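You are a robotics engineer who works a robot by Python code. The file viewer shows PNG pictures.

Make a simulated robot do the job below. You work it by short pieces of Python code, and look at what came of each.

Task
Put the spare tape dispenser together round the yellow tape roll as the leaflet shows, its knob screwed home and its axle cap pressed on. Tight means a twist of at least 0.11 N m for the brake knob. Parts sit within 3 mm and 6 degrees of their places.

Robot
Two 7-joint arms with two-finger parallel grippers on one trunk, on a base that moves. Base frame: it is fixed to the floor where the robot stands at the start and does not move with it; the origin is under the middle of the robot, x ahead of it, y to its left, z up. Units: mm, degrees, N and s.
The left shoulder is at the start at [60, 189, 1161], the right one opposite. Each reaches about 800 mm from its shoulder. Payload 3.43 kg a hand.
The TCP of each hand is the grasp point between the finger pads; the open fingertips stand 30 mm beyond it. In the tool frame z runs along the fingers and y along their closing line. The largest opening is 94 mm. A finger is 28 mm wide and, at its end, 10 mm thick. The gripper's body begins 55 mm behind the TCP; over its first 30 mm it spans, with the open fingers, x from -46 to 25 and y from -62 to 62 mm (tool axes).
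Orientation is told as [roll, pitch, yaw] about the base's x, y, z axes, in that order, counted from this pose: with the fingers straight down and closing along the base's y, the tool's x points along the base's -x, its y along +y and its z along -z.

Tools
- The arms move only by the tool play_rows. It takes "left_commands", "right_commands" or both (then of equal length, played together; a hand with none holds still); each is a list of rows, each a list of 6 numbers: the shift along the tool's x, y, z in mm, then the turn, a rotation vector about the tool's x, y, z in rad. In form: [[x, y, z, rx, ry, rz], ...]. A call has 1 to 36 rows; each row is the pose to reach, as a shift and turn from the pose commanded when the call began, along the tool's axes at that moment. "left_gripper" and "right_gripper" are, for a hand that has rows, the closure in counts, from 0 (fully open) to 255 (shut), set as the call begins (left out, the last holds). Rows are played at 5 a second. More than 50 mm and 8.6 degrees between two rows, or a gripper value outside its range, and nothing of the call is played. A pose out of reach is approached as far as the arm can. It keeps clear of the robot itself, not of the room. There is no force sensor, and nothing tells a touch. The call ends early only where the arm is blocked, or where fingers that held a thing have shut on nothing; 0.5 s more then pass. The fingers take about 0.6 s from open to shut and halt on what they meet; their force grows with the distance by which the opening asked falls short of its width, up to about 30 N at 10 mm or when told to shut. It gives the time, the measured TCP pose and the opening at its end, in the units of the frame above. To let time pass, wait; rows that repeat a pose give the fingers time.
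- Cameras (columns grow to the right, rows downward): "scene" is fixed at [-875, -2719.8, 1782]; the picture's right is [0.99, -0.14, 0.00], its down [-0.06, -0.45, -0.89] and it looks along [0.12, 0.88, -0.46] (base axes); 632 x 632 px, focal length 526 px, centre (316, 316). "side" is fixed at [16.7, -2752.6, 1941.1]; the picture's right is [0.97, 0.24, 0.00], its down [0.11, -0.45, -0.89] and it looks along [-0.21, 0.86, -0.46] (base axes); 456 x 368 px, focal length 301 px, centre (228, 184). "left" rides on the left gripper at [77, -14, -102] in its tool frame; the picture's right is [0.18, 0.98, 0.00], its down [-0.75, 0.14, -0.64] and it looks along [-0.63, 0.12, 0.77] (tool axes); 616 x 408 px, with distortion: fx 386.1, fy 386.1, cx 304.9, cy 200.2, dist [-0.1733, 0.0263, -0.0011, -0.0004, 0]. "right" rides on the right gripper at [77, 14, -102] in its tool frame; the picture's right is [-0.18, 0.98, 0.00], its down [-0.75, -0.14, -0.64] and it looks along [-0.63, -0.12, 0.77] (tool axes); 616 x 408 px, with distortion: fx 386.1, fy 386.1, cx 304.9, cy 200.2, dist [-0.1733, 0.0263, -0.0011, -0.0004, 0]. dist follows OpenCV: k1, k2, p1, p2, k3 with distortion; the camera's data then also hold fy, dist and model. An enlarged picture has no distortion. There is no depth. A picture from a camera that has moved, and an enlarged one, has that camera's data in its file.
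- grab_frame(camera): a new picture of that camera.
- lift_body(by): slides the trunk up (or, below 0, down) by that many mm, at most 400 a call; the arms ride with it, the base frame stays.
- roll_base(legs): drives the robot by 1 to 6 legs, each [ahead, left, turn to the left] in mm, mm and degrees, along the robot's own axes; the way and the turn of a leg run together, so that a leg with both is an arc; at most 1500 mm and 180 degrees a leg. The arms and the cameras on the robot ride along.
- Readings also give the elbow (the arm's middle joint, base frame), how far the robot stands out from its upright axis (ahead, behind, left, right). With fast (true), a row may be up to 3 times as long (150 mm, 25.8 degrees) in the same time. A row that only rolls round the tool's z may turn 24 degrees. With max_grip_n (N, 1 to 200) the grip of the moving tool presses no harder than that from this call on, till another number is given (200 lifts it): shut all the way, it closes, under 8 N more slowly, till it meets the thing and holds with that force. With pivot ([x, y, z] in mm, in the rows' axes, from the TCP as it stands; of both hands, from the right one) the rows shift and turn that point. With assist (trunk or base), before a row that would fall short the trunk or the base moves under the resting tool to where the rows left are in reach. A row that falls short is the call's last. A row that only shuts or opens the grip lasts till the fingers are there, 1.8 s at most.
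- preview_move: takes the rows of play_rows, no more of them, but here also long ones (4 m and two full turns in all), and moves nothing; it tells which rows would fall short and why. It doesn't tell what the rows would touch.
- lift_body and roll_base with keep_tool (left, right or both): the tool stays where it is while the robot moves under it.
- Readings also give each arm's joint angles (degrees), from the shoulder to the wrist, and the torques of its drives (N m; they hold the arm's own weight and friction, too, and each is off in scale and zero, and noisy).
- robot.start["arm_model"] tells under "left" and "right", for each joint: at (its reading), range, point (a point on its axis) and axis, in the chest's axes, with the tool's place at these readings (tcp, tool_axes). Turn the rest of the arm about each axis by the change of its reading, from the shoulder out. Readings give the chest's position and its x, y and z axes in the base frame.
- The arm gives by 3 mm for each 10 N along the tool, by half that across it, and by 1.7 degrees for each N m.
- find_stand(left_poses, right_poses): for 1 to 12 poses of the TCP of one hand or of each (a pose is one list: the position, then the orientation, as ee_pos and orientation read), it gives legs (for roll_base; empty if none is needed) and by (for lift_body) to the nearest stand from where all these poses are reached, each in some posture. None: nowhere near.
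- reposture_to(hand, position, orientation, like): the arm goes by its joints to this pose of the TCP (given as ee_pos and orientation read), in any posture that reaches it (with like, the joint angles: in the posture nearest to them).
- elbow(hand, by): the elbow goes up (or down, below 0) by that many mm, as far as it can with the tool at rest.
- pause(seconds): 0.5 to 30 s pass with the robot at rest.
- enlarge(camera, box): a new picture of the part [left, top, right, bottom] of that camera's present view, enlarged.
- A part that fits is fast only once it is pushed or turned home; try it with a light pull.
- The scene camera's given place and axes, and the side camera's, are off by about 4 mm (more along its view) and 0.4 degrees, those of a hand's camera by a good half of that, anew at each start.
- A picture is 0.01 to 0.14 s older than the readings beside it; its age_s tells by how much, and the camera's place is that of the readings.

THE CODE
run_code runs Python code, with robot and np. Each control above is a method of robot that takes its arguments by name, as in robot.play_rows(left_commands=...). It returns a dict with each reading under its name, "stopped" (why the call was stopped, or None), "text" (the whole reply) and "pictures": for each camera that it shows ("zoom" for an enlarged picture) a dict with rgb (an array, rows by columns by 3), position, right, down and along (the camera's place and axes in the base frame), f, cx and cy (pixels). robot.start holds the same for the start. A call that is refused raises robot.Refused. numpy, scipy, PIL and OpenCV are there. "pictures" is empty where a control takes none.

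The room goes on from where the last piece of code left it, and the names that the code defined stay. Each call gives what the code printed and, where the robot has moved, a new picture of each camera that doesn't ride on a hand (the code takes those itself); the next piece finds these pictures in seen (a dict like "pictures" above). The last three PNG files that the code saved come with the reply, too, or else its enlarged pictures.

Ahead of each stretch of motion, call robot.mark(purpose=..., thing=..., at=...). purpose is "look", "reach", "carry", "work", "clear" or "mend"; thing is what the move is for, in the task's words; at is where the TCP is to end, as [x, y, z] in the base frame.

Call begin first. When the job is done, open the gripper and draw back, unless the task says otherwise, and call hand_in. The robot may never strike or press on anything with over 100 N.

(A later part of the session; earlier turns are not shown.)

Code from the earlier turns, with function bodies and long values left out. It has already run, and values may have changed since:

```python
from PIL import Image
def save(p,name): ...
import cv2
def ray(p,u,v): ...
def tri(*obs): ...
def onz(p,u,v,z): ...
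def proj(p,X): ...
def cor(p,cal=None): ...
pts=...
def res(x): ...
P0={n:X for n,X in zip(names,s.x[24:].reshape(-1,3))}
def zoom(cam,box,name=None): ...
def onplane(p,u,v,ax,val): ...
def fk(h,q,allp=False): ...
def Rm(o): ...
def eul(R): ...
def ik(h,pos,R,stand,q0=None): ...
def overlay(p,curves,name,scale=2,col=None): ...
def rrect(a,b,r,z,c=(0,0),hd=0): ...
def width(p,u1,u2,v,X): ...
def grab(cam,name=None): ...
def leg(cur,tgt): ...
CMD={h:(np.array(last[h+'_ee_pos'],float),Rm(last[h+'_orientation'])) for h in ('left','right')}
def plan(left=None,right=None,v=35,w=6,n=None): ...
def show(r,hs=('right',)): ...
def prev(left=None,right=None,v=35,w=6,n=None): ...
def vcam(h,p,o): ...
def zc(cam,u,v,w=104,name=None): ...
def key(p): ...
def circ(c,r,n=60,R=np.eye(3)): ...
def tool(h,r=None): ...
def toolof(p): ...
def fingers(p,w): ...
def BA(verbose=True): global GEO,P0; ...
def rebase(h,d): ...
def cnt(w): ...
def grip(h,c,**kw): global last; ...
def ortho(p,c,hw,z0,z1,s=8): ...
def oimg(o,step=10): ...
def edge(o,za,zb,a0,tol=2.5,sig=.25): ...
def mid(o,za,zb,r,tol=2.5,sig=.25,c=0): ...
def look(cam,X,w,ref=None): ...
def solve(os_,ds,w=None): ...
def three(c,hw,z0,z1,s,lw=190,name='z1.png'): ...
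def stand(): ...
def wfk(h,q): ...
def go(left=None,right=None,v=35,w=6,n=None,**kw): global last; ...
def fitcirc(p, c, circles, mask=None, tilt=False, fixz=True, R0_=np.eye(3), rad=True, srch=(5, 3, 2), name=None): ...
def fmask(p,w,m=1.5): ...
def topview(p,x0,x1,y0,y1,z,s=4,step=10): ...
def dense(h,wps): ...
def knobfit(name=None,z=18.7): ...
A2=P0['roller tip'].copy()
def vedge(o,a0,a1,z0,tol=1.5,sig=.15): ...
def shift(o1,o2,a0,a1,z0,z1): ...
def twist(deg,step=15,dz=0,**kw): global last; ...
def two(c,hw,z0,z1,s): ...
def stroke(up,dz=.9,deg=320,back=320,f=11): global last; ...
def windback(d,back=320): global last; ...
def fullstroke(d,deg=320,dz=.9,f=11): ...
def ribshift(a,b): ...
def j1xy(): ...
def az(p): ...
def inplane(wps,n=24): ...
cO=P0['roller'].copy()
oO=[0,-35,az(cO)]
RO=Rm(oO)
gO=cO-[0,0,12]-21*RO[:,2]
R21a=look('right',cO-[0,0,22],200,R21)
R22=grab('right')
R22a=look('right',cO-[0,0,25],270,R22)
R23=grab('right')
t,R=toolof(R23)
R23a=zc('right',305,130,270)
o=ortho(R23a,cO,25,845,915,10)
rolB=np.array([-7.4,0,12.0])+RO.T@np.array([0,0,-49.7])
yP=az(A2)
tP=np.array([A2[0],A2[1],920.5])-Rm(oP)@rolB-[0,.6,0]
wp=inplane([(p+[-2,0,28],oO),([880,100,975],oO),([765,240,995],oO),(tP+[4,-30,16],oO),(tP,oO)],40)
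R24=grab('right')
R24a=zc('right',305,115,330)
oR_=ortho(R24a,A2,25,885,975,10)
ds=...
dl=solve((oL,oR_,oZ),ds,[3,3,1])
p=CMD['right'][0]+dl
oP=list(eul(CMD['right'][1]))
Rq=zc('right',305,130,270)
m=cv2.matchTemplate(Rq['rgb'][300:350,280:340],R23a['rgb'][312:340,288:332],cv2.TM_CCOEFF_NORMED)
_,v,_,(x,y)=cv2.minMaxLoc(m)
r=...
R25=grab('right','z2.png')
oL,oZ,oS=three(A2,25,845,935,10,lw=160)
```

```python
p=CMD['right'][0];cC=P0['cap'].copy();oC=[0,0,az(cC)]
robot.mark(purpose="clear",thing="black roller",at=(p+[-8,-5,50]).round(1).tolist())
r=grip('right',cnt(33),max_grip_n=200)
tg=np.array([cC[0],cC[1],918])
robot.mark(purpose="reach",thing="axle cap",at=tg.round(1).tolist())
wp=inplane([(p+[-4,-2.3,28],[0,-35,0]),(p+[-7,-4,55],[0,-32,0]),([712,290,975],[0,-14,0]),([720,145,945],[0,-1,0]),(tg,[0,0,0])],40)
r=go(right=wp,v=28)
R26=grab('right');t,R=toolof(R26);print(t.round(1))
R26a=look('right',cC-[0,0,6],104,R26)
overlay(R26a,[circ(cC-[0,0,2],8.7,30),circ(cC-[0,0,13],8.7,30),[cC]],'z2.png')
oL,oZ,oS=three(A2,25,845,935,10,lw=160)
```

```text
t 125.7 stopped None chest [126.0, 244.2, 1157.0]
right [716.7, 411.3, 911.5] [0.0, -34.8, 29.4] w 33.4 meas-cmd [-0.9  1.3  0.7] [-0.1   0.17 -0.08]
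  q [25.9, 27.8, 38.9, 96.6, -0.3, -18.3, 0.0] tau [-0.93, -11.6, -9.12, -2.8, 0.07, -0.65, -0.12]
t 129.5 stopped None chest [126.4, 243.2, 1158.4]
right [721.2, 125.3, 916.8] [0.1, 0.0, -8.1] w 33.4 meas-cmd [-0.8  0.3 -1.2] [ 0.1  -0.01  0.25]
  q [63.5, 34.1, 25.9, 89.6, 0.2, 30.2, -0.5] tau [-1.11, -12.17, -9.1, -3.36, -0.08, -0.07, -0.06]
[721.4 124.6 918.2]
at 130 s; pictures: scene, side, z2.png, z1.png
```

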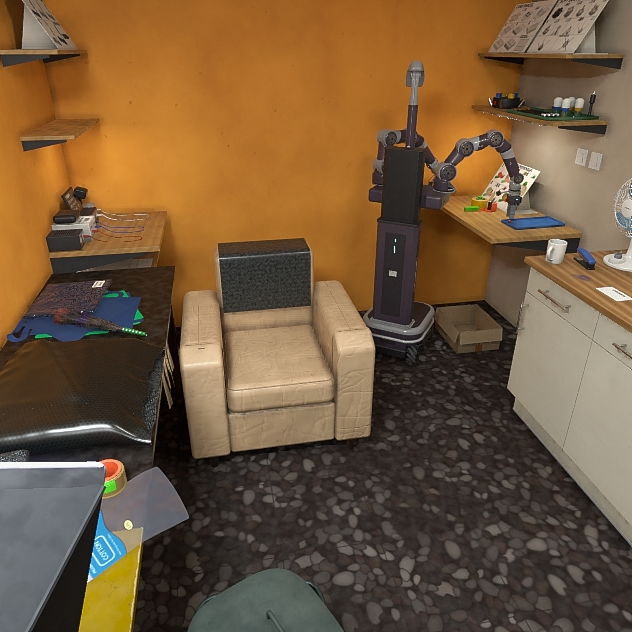

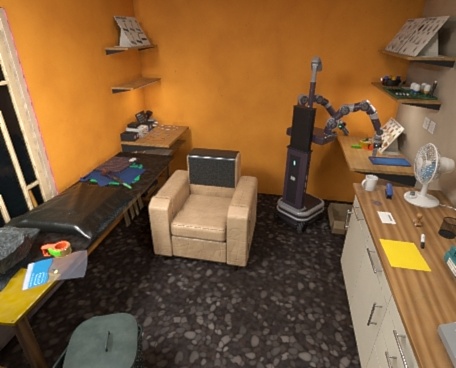

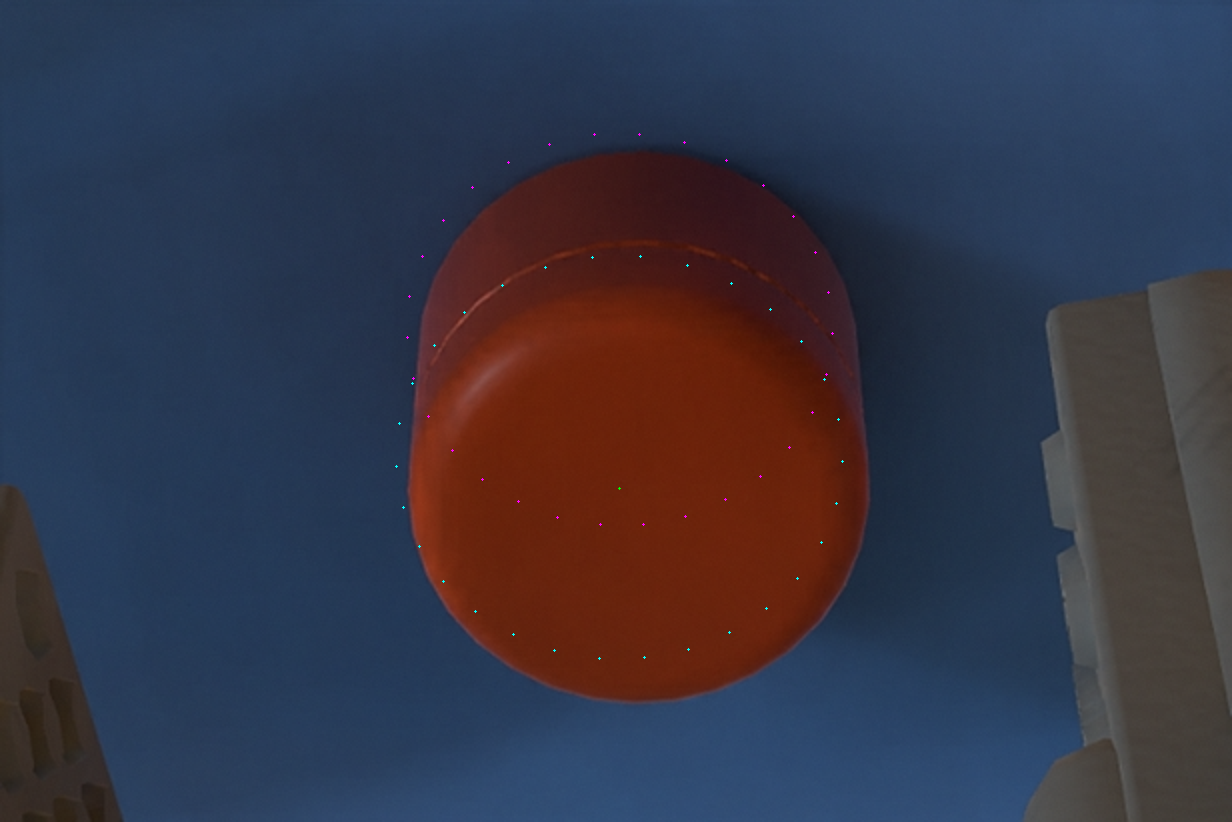

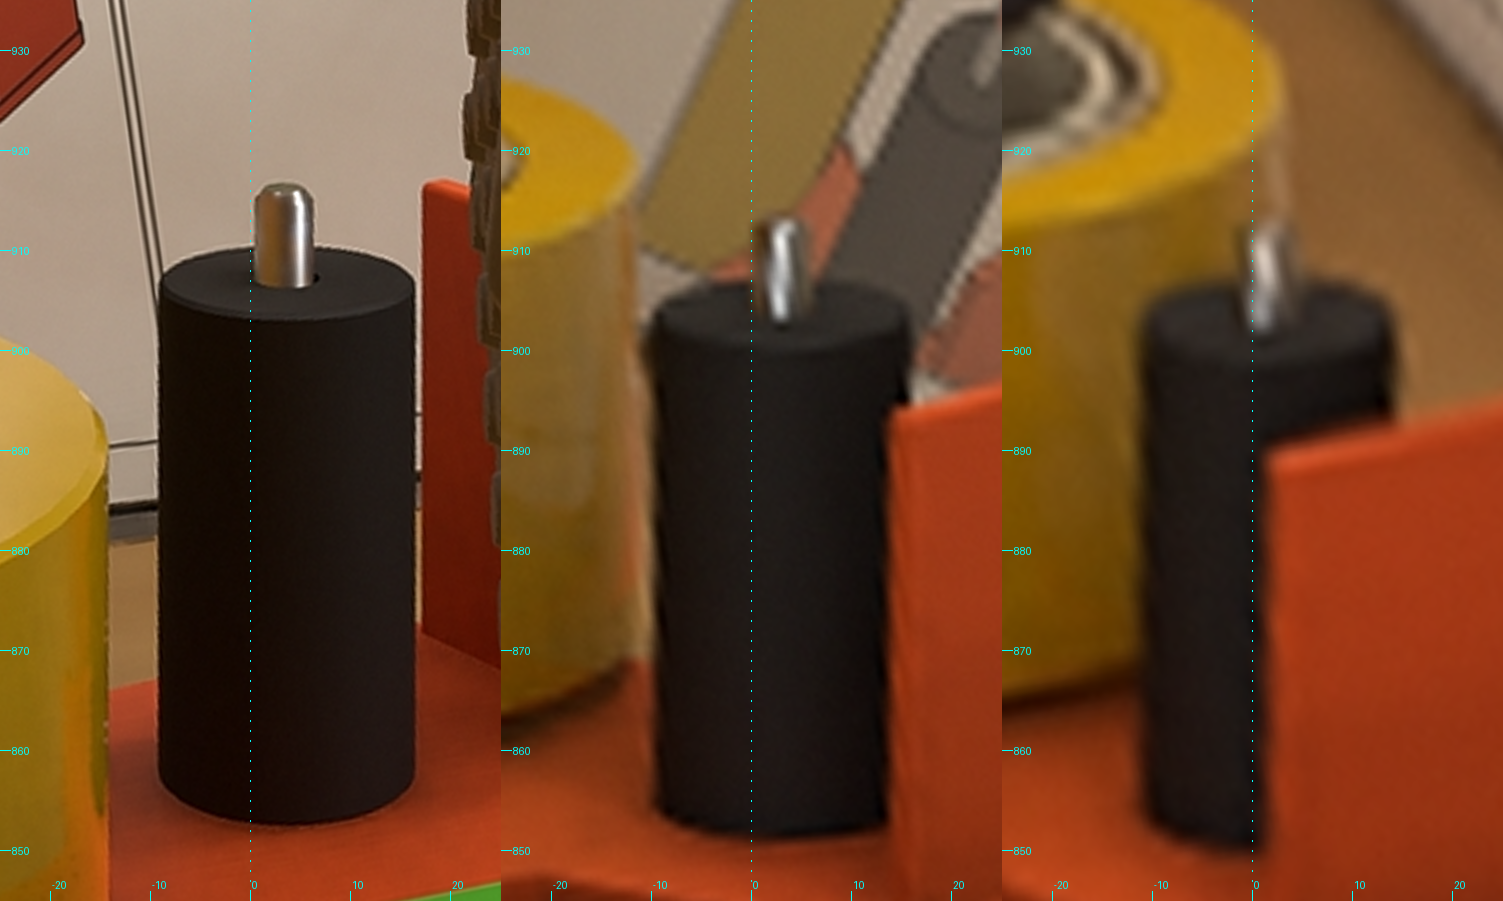

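```python
dA=solve((oL,oZ,oS),[mid(oL,909,914,3,c=3.4,tol=1)[0]-1.2,2.9,2.4],[1,1,.7]);A2=A2+dA;print(A2)
os_=[ortho(p,cC,20,845,895,12) for p in (look('left',cC,104),look('scene',cC,40),look('side',cC,30))]
cc,_=fitcirc(R26a,cC+[1.1,.6,.5],[(8.8,-1.8,(-70,30)),(9,-13.7,(100,230))],srch=(7,4,3))
d=cc-t;d[2]=888.4-917.5;gC=CMD['right'][0]+d;oC=list(eul(CMD['right'][1]))
robot.mark(purpose="reach",thing="axle cap",at=gC.round(1).tolist())
r=go(right=[(gC+[0,0,15],oC),(gC,oC)],v=11)
def capfit(name=None,z=19.7):
    p=grab('right');t,R=toolof(p);q=zc('right',305,140,104);a=eul(R)[2]-10
    cc,_=fitcirc(q,t+R@[0,0,z],[(8.8,-1.8,(a-40,a+40)),(9,-13.7,(a+135,a+225))],srch=(12,6,3),name=name,R0_=R@Rm([0,0,a+10]).T,rad=True)
    print('cap in tool',(R.T@(cc-t)).round(2),'tool',t.round(1));return q,R.T@(cc-t)
C0,cT=capfit('z2.png')
os2=[ortho(p,cC,20,845,895,12) for p in (look('left',cC,104),look('scene',cC,40),look('side',cC,30))]
Image.fromarray(np.vstack([np.hstack([oimg(o,5) for o in x]) for x in (os_,os2)])).save('z1.png')
```

```text
shift [ 1.99 -2.4 ] res [ 0.01 -0.03  0.07]
[730.65639653 415.95516621 914.06366587]
centre [723.34 125.32 868.69] tilt [ 0. -0.] radii [np.float64(9.03), np.float64(9.04)] n [34, 44] med 0.19
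t 130.6 stopped None chest [126.6, 243.2, 1158.4]
right [723.6, 126.1, 889.6] [0.1, 0.0, -8.1] w 33.4 meas-cmd [-0.3  0.4  0.7] [ 0.1  -0.01  0.25]
  q [63.3, 37.9, 27.0, 87.5, 0.1, 27.5, -0.3] tau [-0.78, -12.97, -9.01, -2.86, 0.0, -0.06, -0.09]
centre [722.87 125.31 869.89] tilt [-0. -0.] radii [np.float64(8.85), np.float64(9.01)] n [27, 30] med 0.19
cap in tool [ 0.59 -0.12 19.7 ] tool [723.5 125.4 889.6]
at 131 s; pictures: scene, side, z2.png, z1.png
```

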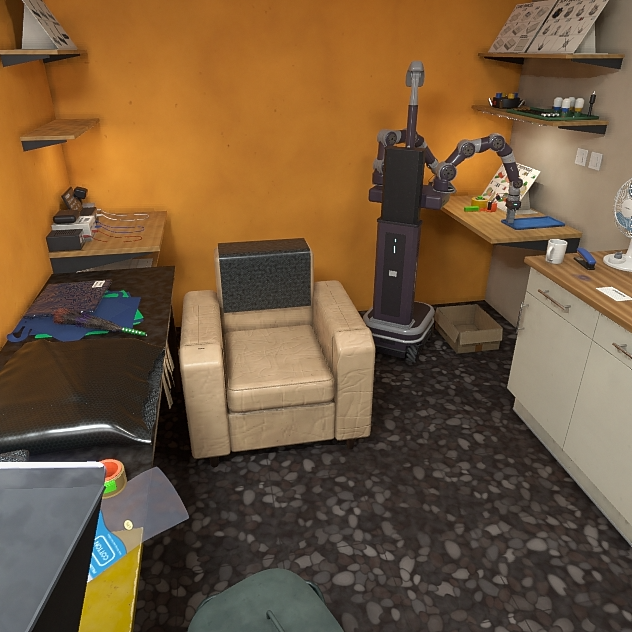

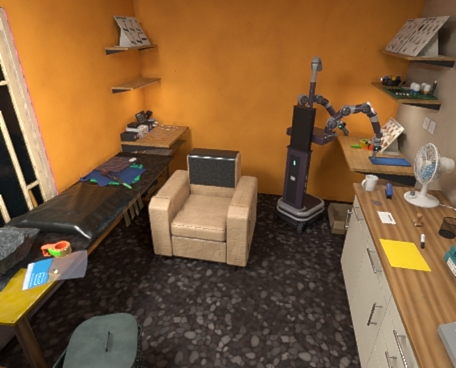

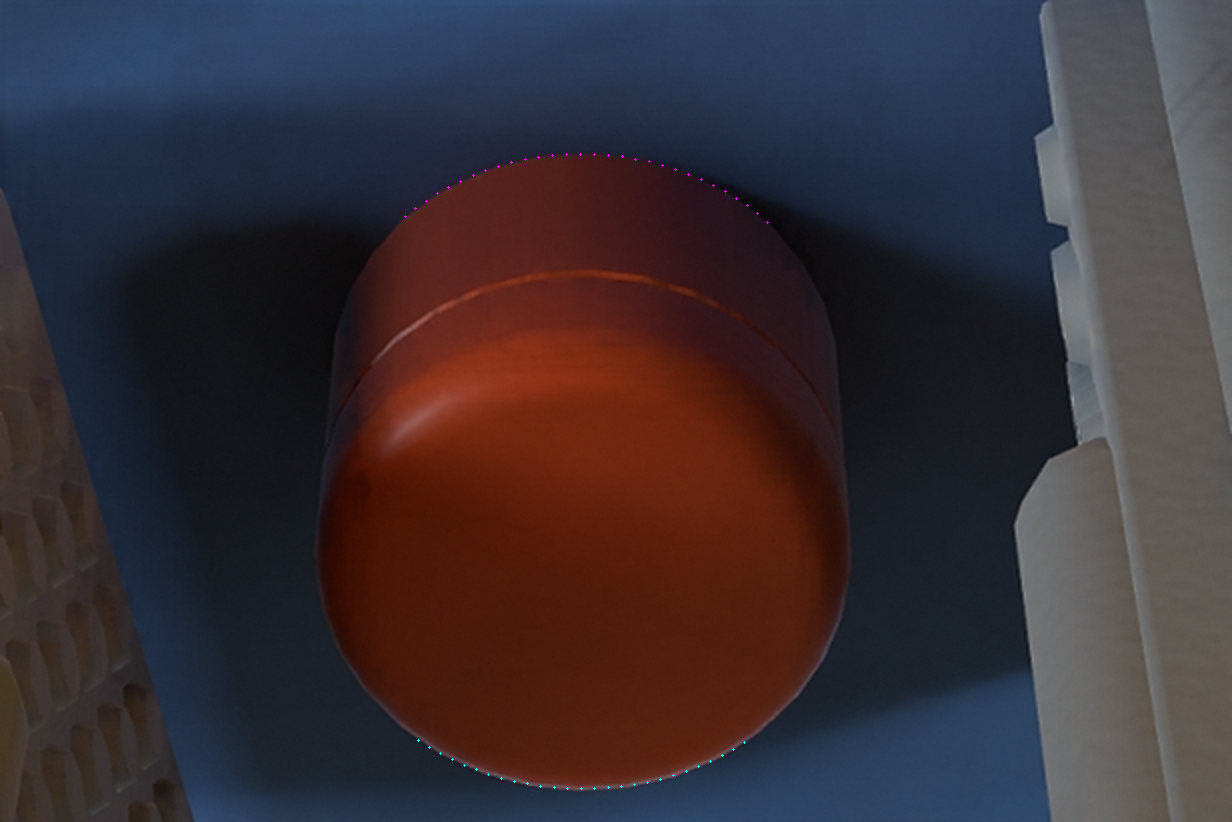

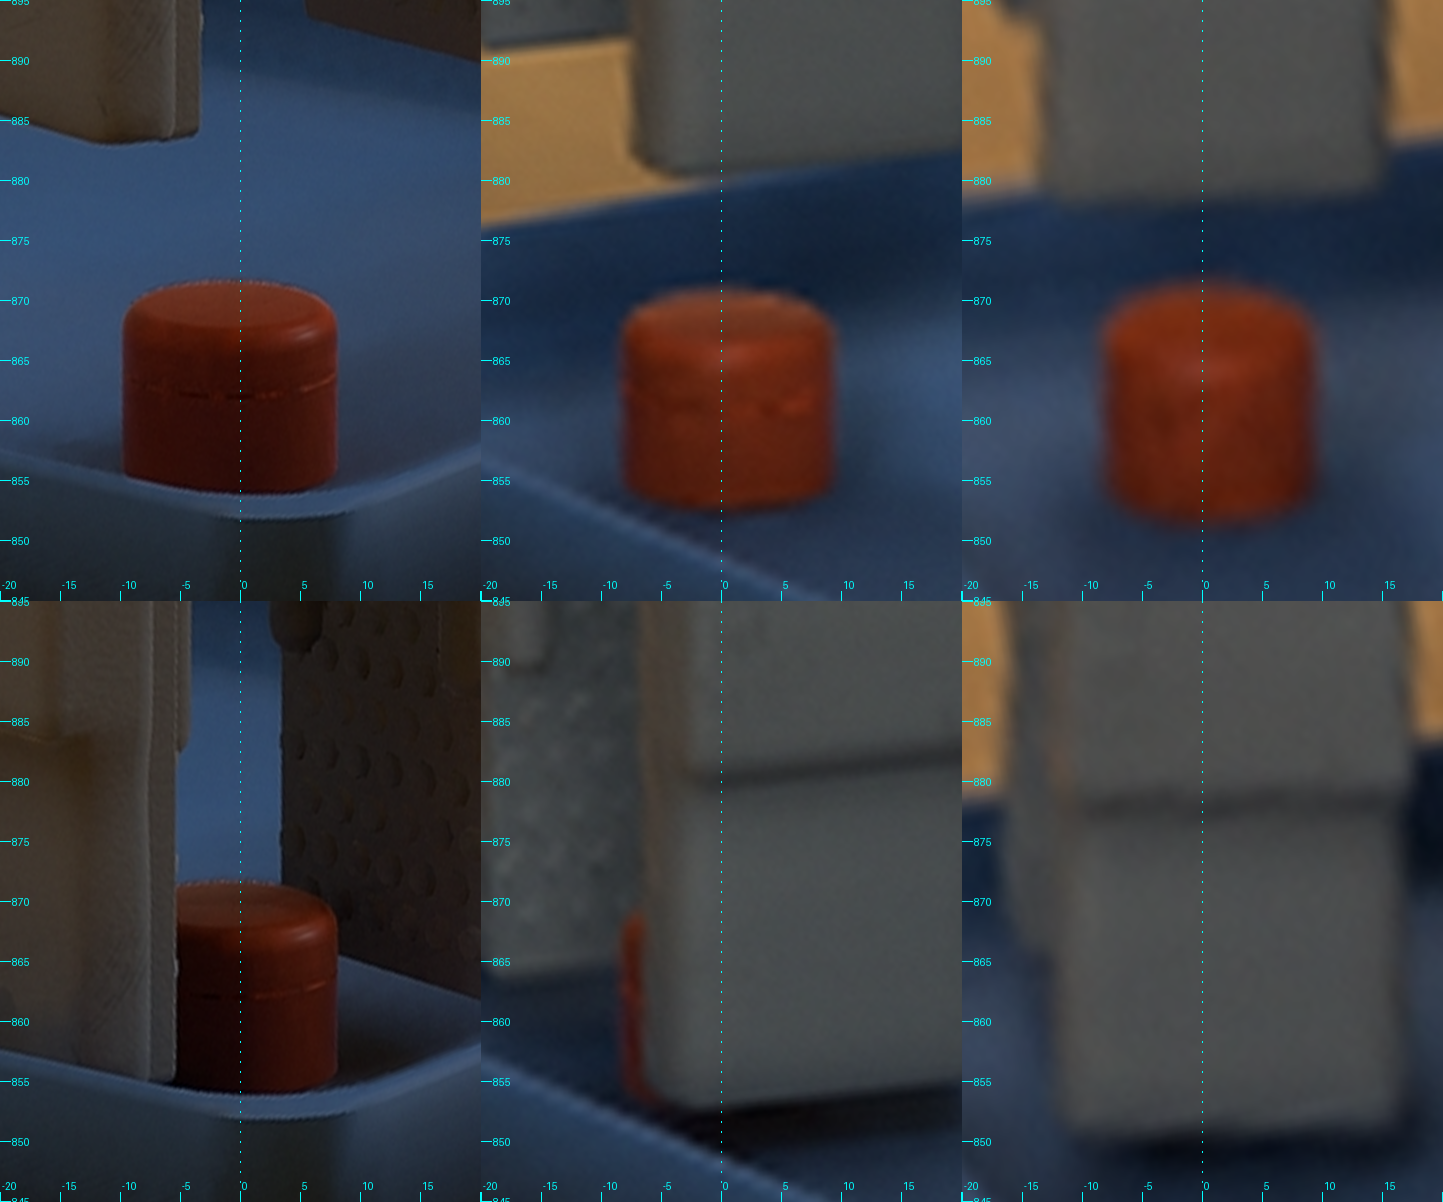

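```python
r=grip('right',255);assert 14<r['right_gripper_width']<19
C1,cT=capfit(z=20.5)
oP=[0,0,-10];tP=np.array([A2[0],A2[1]-.4,953.5]);p=CMD['right'][0]
robot.mark(purpose="carry",thing="axle cap",at=tP.round(1).tolist())
r=go(right=[(p+[0,0,26],oC),([726,220,965],oC),(tP+[0,-30,14],oP),(tP,oP)],v=30)
C2,cT=capfit('z2.png',z=20.5)
oL,oZ,oS=three(A2,22,895,945,13,lw=104)
```

```text
t 131.2 stopped None chest [126.6, 243.2, 1158.4]
right [724.0, 126.1, 889.5] [-0.1, 0.1, -8.4] w 16.8 meas-cmd [0.1 0.4 0.6] [-0.08  0.11 -0.05]
  q [63.3, 38.1, 26.9, 87.3, 0.0, 27.7, 0.2] tau [-1.03, -12.44, -9.22, -3.07, -0.05, 0.01, -0.1]
centre [723.69 126.7  868.28] tilt [-0. -0.] radii [np.float64(8.91), np.float64(9.03)] n [24, 28] med 0.17
cap in tool [ 0.16  0.07 20.5 ] tool [723.9 126.6 888.8]
t 134.6 stopped None chest [125.9, 243.5, 1158.4]
right [730.2, 416.4, 953.3] [0.1, -0.2, -9.8] w 16.8 meas-cmd [-0.5  0.8 -0.2] [ 0.06 -0.21  0.2 ]
  q [26.0, 41.5, 18.1, 75.5, -0.2, 44.6, 39.0] tau [-0.66, -14.22, -10.21, -4.01, 0.07, 0.02, -0.12]
centre [730.54 418.52 933.61] tilt [-0. -0.] radii [np.float64(9.02), np.float64(8.99)] n [24, 30] med 0.14
cap in tool [ 0.2   0.08 20.5 ] tool [730.7 418.4 954.1]
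at 135 s; pictures: scene, side, z2.png, z1.png
```

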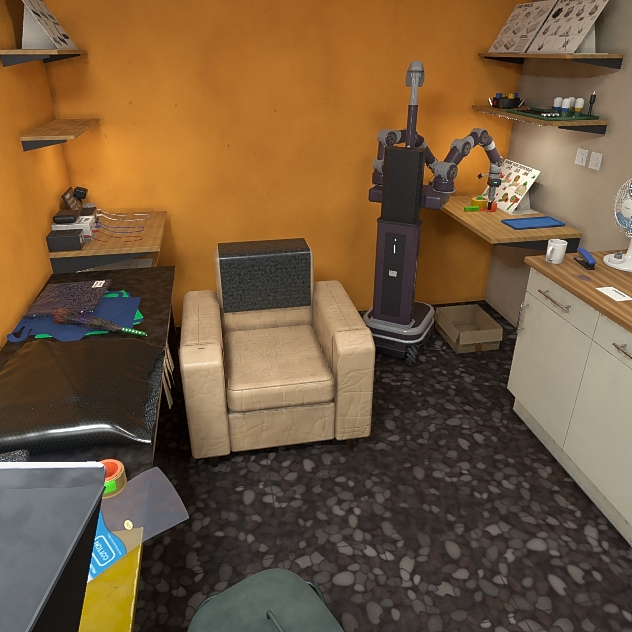

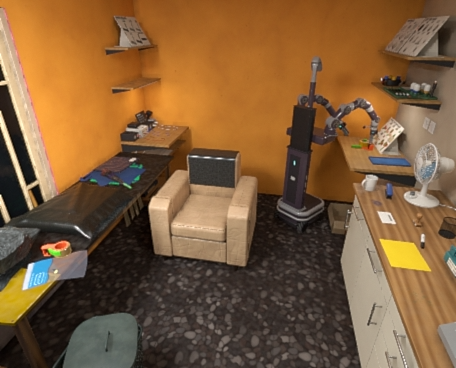

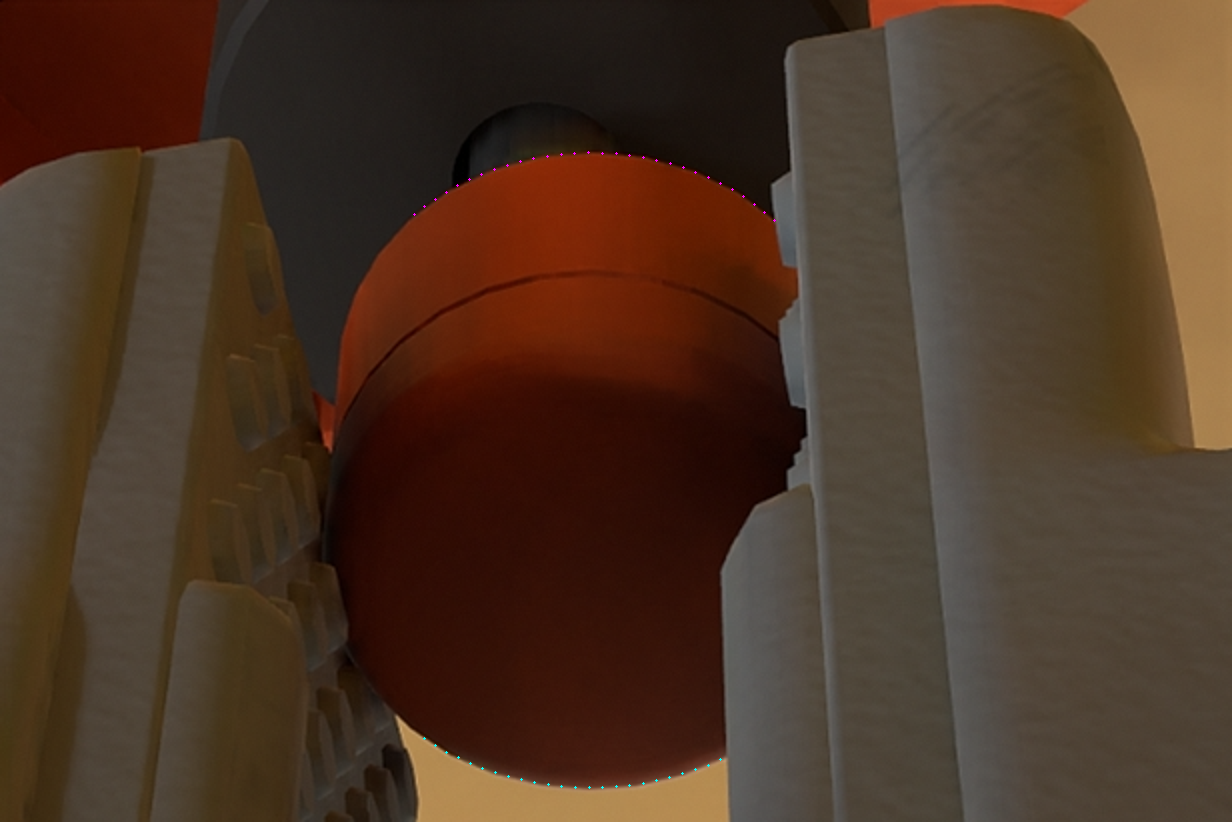

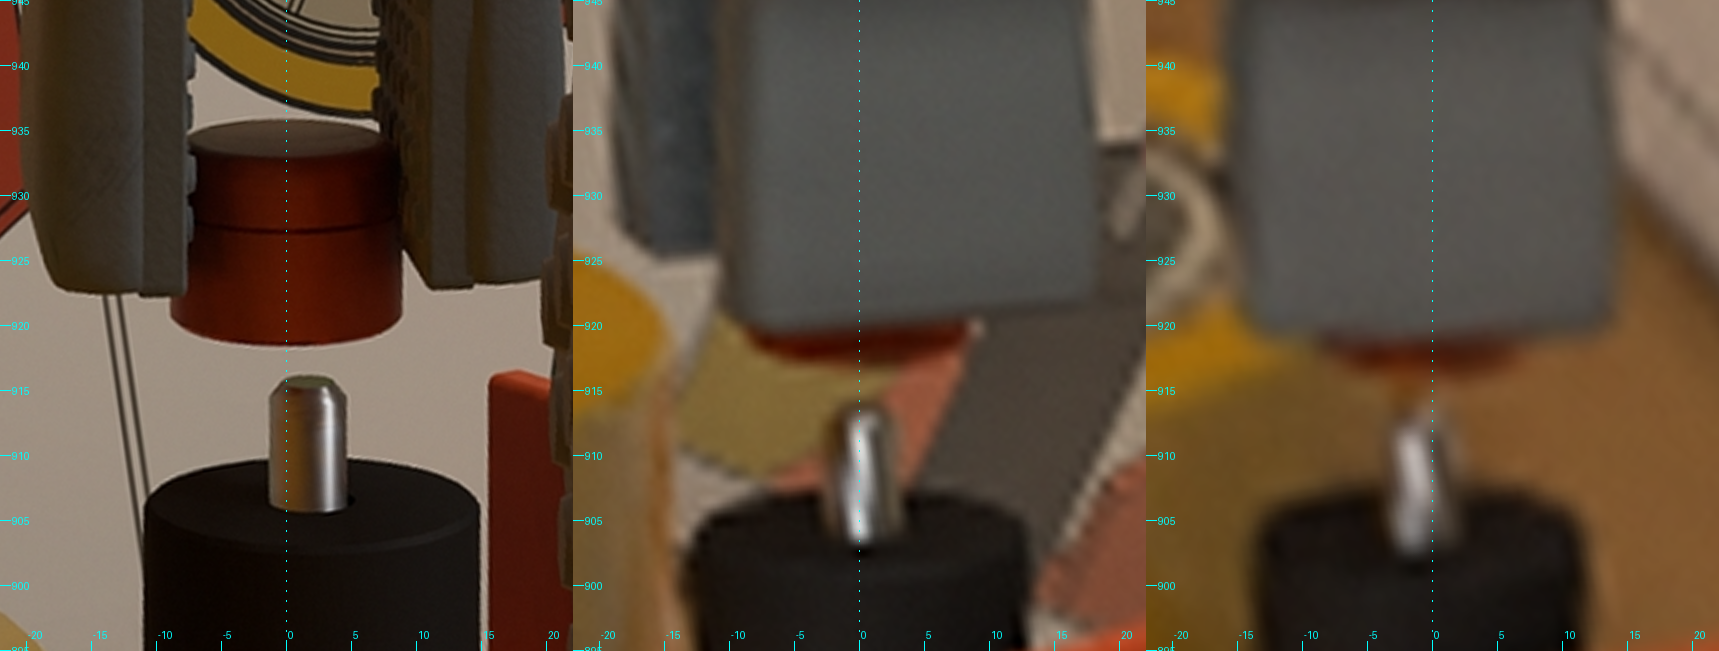

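```python
p_=grab('right');t,R=toolof(p_);q=zc('right',303,118,110)
cr,_=fitcirc(q,t+R@[0,-1.9,48.8],[(13,-.6,(90,200)),(3.3,0,(110,240))],srch=(10,5,3),name='z2.png')
print(R.T@(cr-t),'cap',cT,'world shift',(cr-(t+R@[cT[0],cT[1],34.5])).round(2))
print(mid(oL,920.8,922,9),mid(oL,910,914,3,c=1.7,tol=.7),mid(oL,897,903,13,c=2))
dl=solve((oL,oZ,oS),[1.68,.4,0.])
```

```text
centre [729.52 416.62 905.32] tilt [-0. -0.] radii [np.float64(12.64), np.float64(3.11)] n [27, 42] med 0.21
[ 0.8331847  -1.93606336 48.80113317] cap [ 0.19627047  0.07978691 20.500161  ] world shift [ -0.99  -1.89 -14.3 ]
(-0.01, 17.82) (1.67, 5.95) (1.92, 25.92)
shift [-0.38 -1.64] res [-0.    0.01 -0.01]
at 135 s; pictures: z2.png
```

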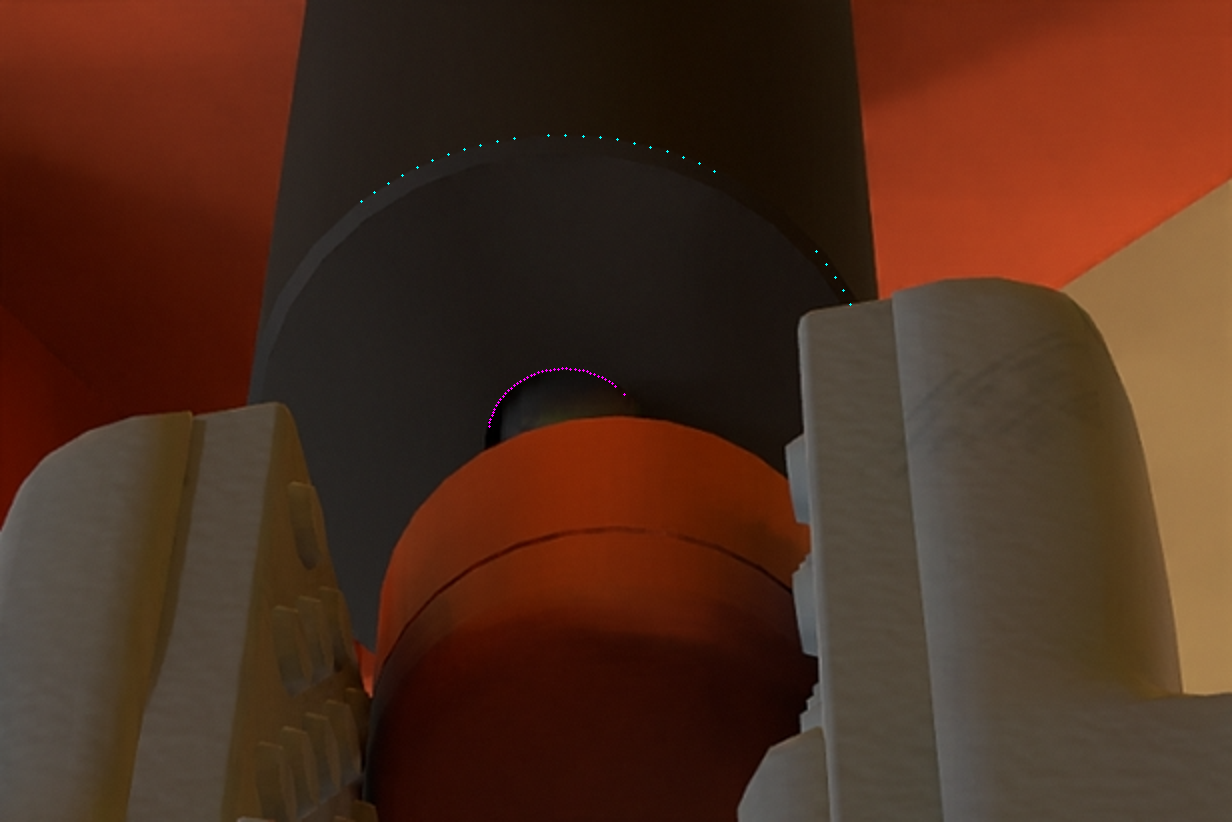

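```python
oLc=oL
p=CMD['right'][0]+[-.45,-1.65,0];pC=p.copy()
robot.mark(purpose="work",thing="axle cap",at=(p-[0,0,14.5]).round(1).tolist())
r=go(right=[(p-[0,0,2],oP),(p-[0,0,14.5],oP)],v=2.5)
def capstate():
    global oL,oZ,oS
    C,cT=capfit(z=20.5)
    oL,oZ,oS=three(A2,22,895,945,13,lw=104)
    print('finger',shift(oLc,oL,-19,-7,922,938),'cap',shift(oLc,oL,-6.5,7,924,936),'blade',shift(oLc,oL,14.6,19,896,904),'roller',shift(oLc,oL,-13,15,896,903.5))
    return C
C3=capstate()
```

```text
t 136.3 stopped None chest [125.6, 243.4, 1158.5]
right [730.5, 414.3, 942.7] [0.2, -0.5, -9.7] w 16.8 meas-cmd [0.3 0.4 3.7] [ 0.11 -0.53  0.3 ]
  q [26.1, 42.1, 19.0, 75.8, -0.2, 42.5, 38.9] tau [-0.84, -10.64, -7.51, -2.61, 0.05, 0.35, -0.09]
centre [728.64 414.84 921.53] tilt [-0. -0.] radii [np.float64(9.03), np.float64(8.99)] n [24, 30] med 0.14
cap in tool [ 0.2   0.08 20.5 ] tool [728.7 414.7 942. ]
finger (2.69, -12.69, 0.96) cap (2.62, -11.92, 0.95) blade (0.69, 1.69, 0.96) roller (0.62, -1.08, 0.97)
at 136 s; pictures: scene, side, z1.png
```

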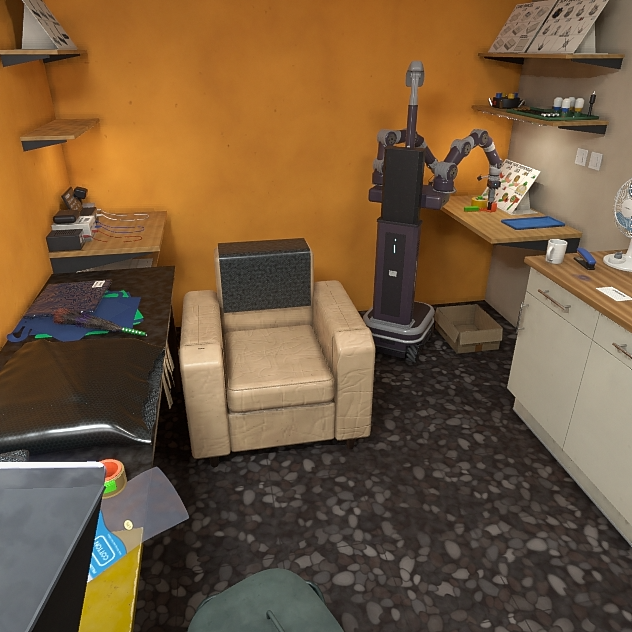

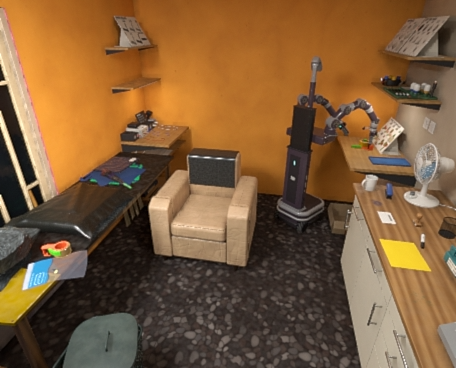

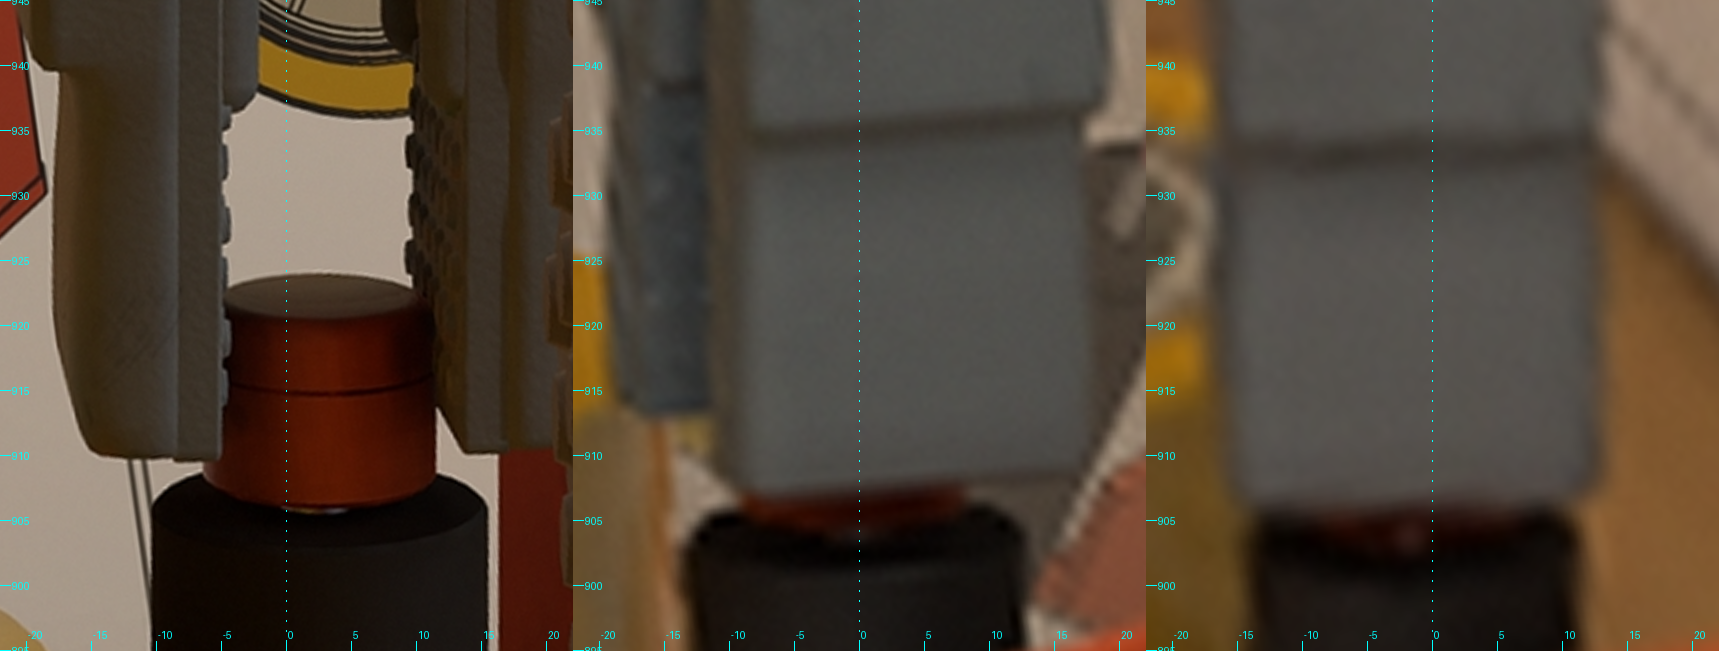

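```python
oZc=oZ;oLd=oL
robot.mark(purpose="work",thing="axle cap",at=(pC-[0,0,20]).round(1).tolist())
r=go(right=[(pC-[0,0,20],oP)],v=2)
C4=capstate();print('scene finger',shift(oZc,oZ,-18,16,925,942))
```

```text
t 137.3 stopped None chest [125.0, 244.1, 1158.9]
right [730.4, 414.3, 942.2] [0.0, -0.4, -9.9] w 16.8 meas-cmd [0.2 0.4 8.7] [-0.07 -0.39  0.1 ]
  q [26.0, 42.8, 18.9, 75.2, -0.4, 42.7, 39.2] tau [-2.17, -6.06, -4.66, -1.28, 0.48, -0.2, -0.1]
centre [729.89 415.07 919.51] tilt [-0. -0.] radii [np.float64(9.02), np.float64(8.99)] n [24, 30] med 0.12
cap in tool [ 0.19  0.07 20.5 ] tool [730. 415. 940.]
finger (1.38, -14.62, 0.95) cap (1.31, -13.77, 0.94) blade (-0.23, 1.08, 0.9) roller (-0.38, -1.08, 0.97)
scene finger (0.08, -1.0, 0.99)
at 137 s; pictures: scene, side, z1.png
```

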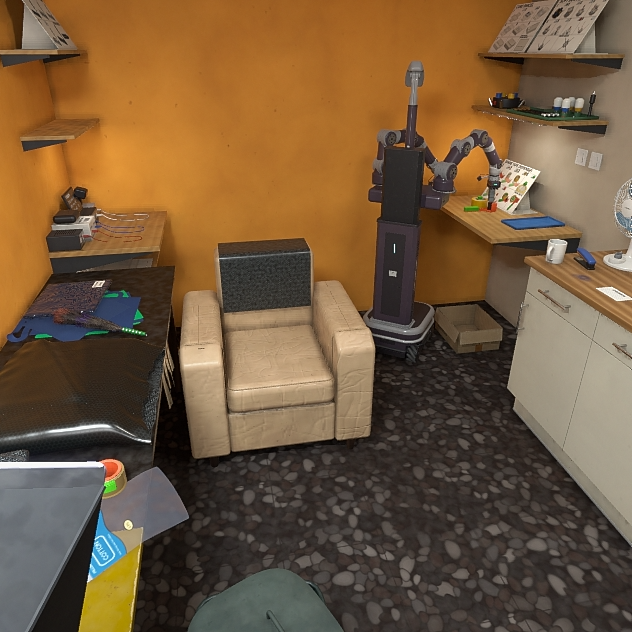

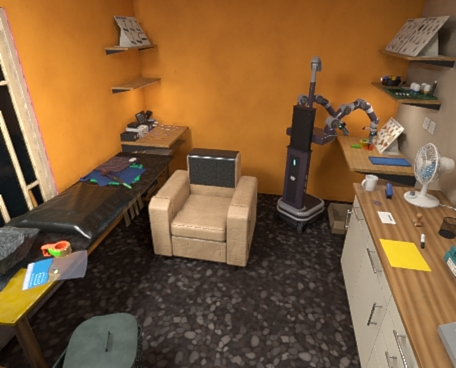

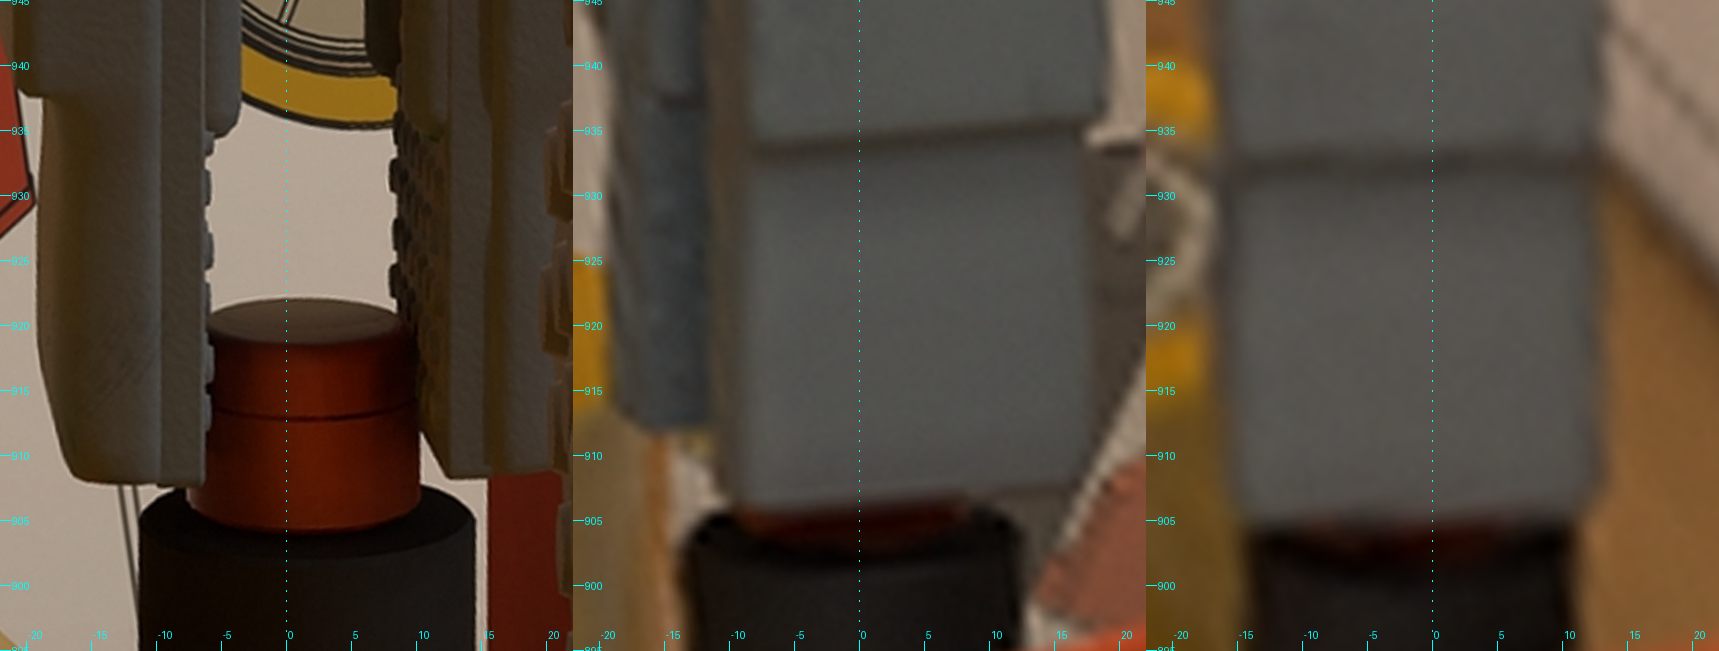

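```python
oZd=oZ
robot.mark(purpose="work",thing="axle cap",at=(pC-[0,0,24.5]).round(1).tolist())
r=go(right=[(pC-[0,0,24.5],oP)],v=2)
C5=capstate();print('scene finger',shift(oZd,oZ,-18,16,925,942))
```

```text
t 138.2 stopped None chest [123.6, 243.3, 1159.6]
right [730.5, 414.3, 942.1] [0.4, -0.3, -9.9] w 16.8 meas-cmd [ 0.3  0.4 13.1] [ 0.34 -0.36  0.1 ]
  q [26.3, 43.2, 18.8, 74.9, 0.0, 42.8, 38.7] tau [-0.98, -2.7, -1.32, 0.55, 0.05, -0.5, -0.08]
centre [729.91 414.78 919.44] tilt [-0. -0.] radii [np.float64(9.0), np.float64(9.03)] n [24, 30] med 0.15
cap in tool [ 0.13  0.04 20.5 ] tool [729.9 414.6 939.9]
finger (2.54, -14.0, 0.96) cap (2.54, -13.23, 0.95) blade (1.0, 1.69, 0.88) roller (0.85, -1.08, 0.99)
scene finger (0.08, -0.15, 0.99)
at 138 s; pictures: scene, side, z1.png
```

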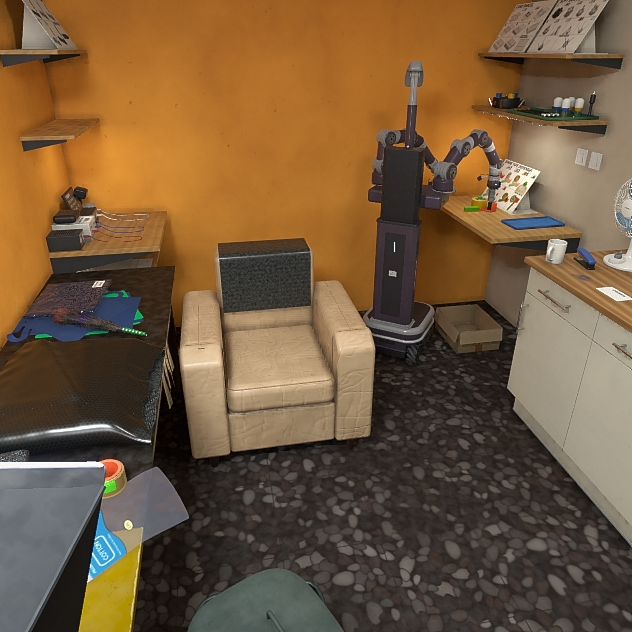

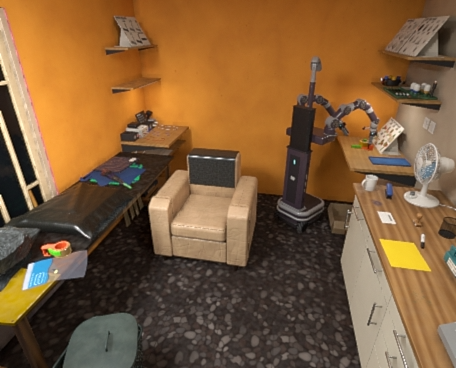

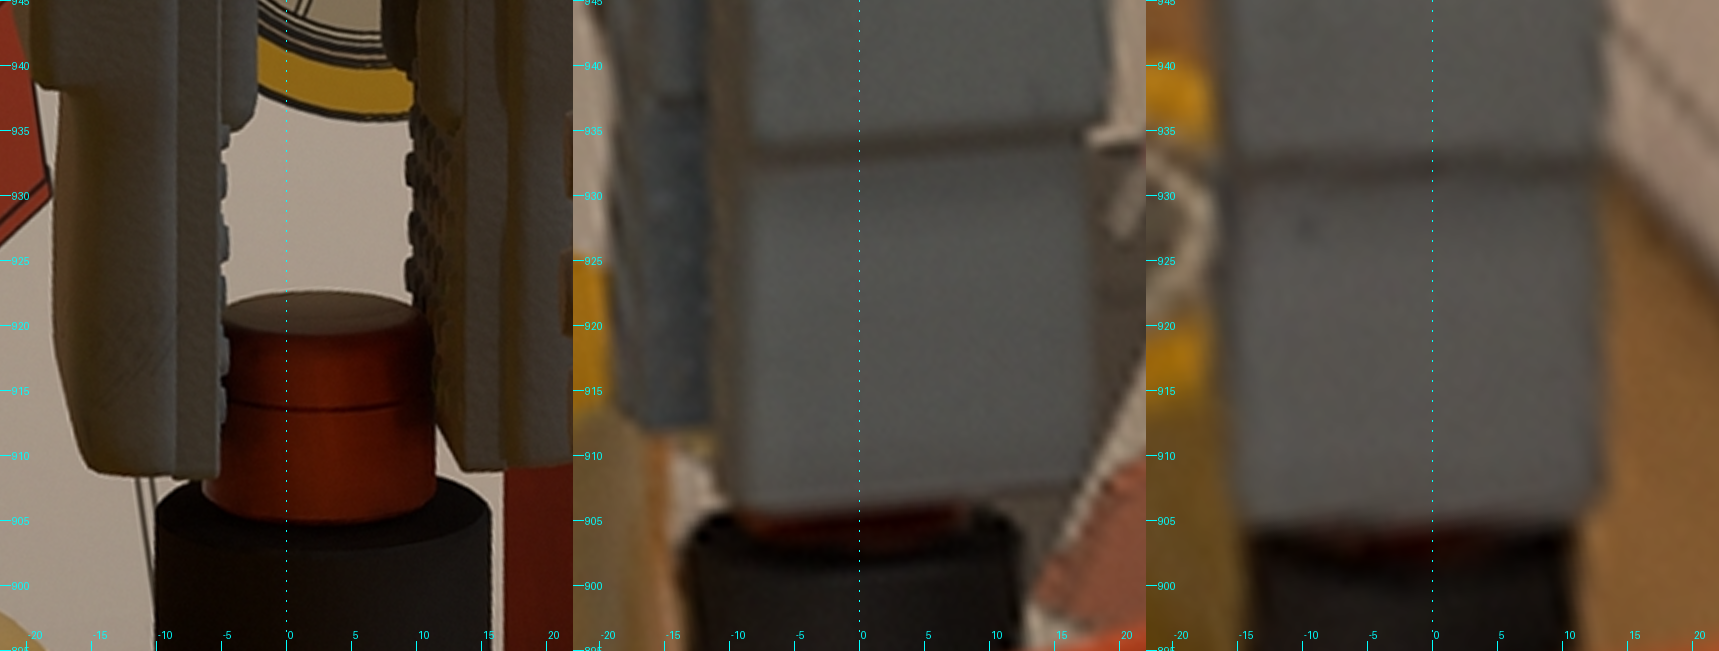

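```python
oZe=oZ;oLe=oL;Wa=two(A2,70,830,945,5)[0]
robot.mark(purpose="work",thing="axle cap",at=(pC-[0,0,10]).round(1).tolist())
r=go(right=[(pC-[0,0,10],oP)],v=3)
C6=capstate();print('scene finger',shift(oZe,oZ,-18,16,922,938))
Wb=two(A2,70,830,945,5)[0];print('blade',shift(Wa,Wb,8,50,840,902),'roll',shift(Wa,Wb,-65,-20,855,925))
Image.fromarray(np.hstack([oimg(oLe,5),oimg(oL,5)])).save('z1.png');Image.fromarray(np.hstack([oimg(Wa),oimg(Wb)])).save('z2.png')
```

```text
t 140.0 stopped None chest [126.4, 245.5, 1157.8]
right [730.6, 414.7, 942.8] [-0.1, 0.1, -9.9] w 16.8 meas-cmd [ 0.4  0.8 -0.7] [-0.08  0.12  0.1 ]
  q [26.1, 42.3, 18.9, 75.6, -0.1, 43.2, 38.8] tau [-0.77, -14.72, -11.34, -4.97, -0.06, 0.04, -0.08]
centre [728.69 415.17 922.68] tilt [-0. -0.] radii [np.float64(9.02), np.float64(9.0)] n [24, 31] med 0.11
cap in tool [ 0.1   0.06 20.5 ] tool [728.9 415.1 943.2]
finger (4.08, -14.46, 0.95) cap (4.0, -13.69, 0.95) blade (2.54, -1.08, 0.9) roller (2.38, -1.08, 0.96)
scene finger (-0.31, 1.62, 0.98)
blade (-0.2, 0.4, 0.96) roll (-0.2, 0.8, 0.98)
at 140 s; pictures: scene, side, z1.png, z2.png
```

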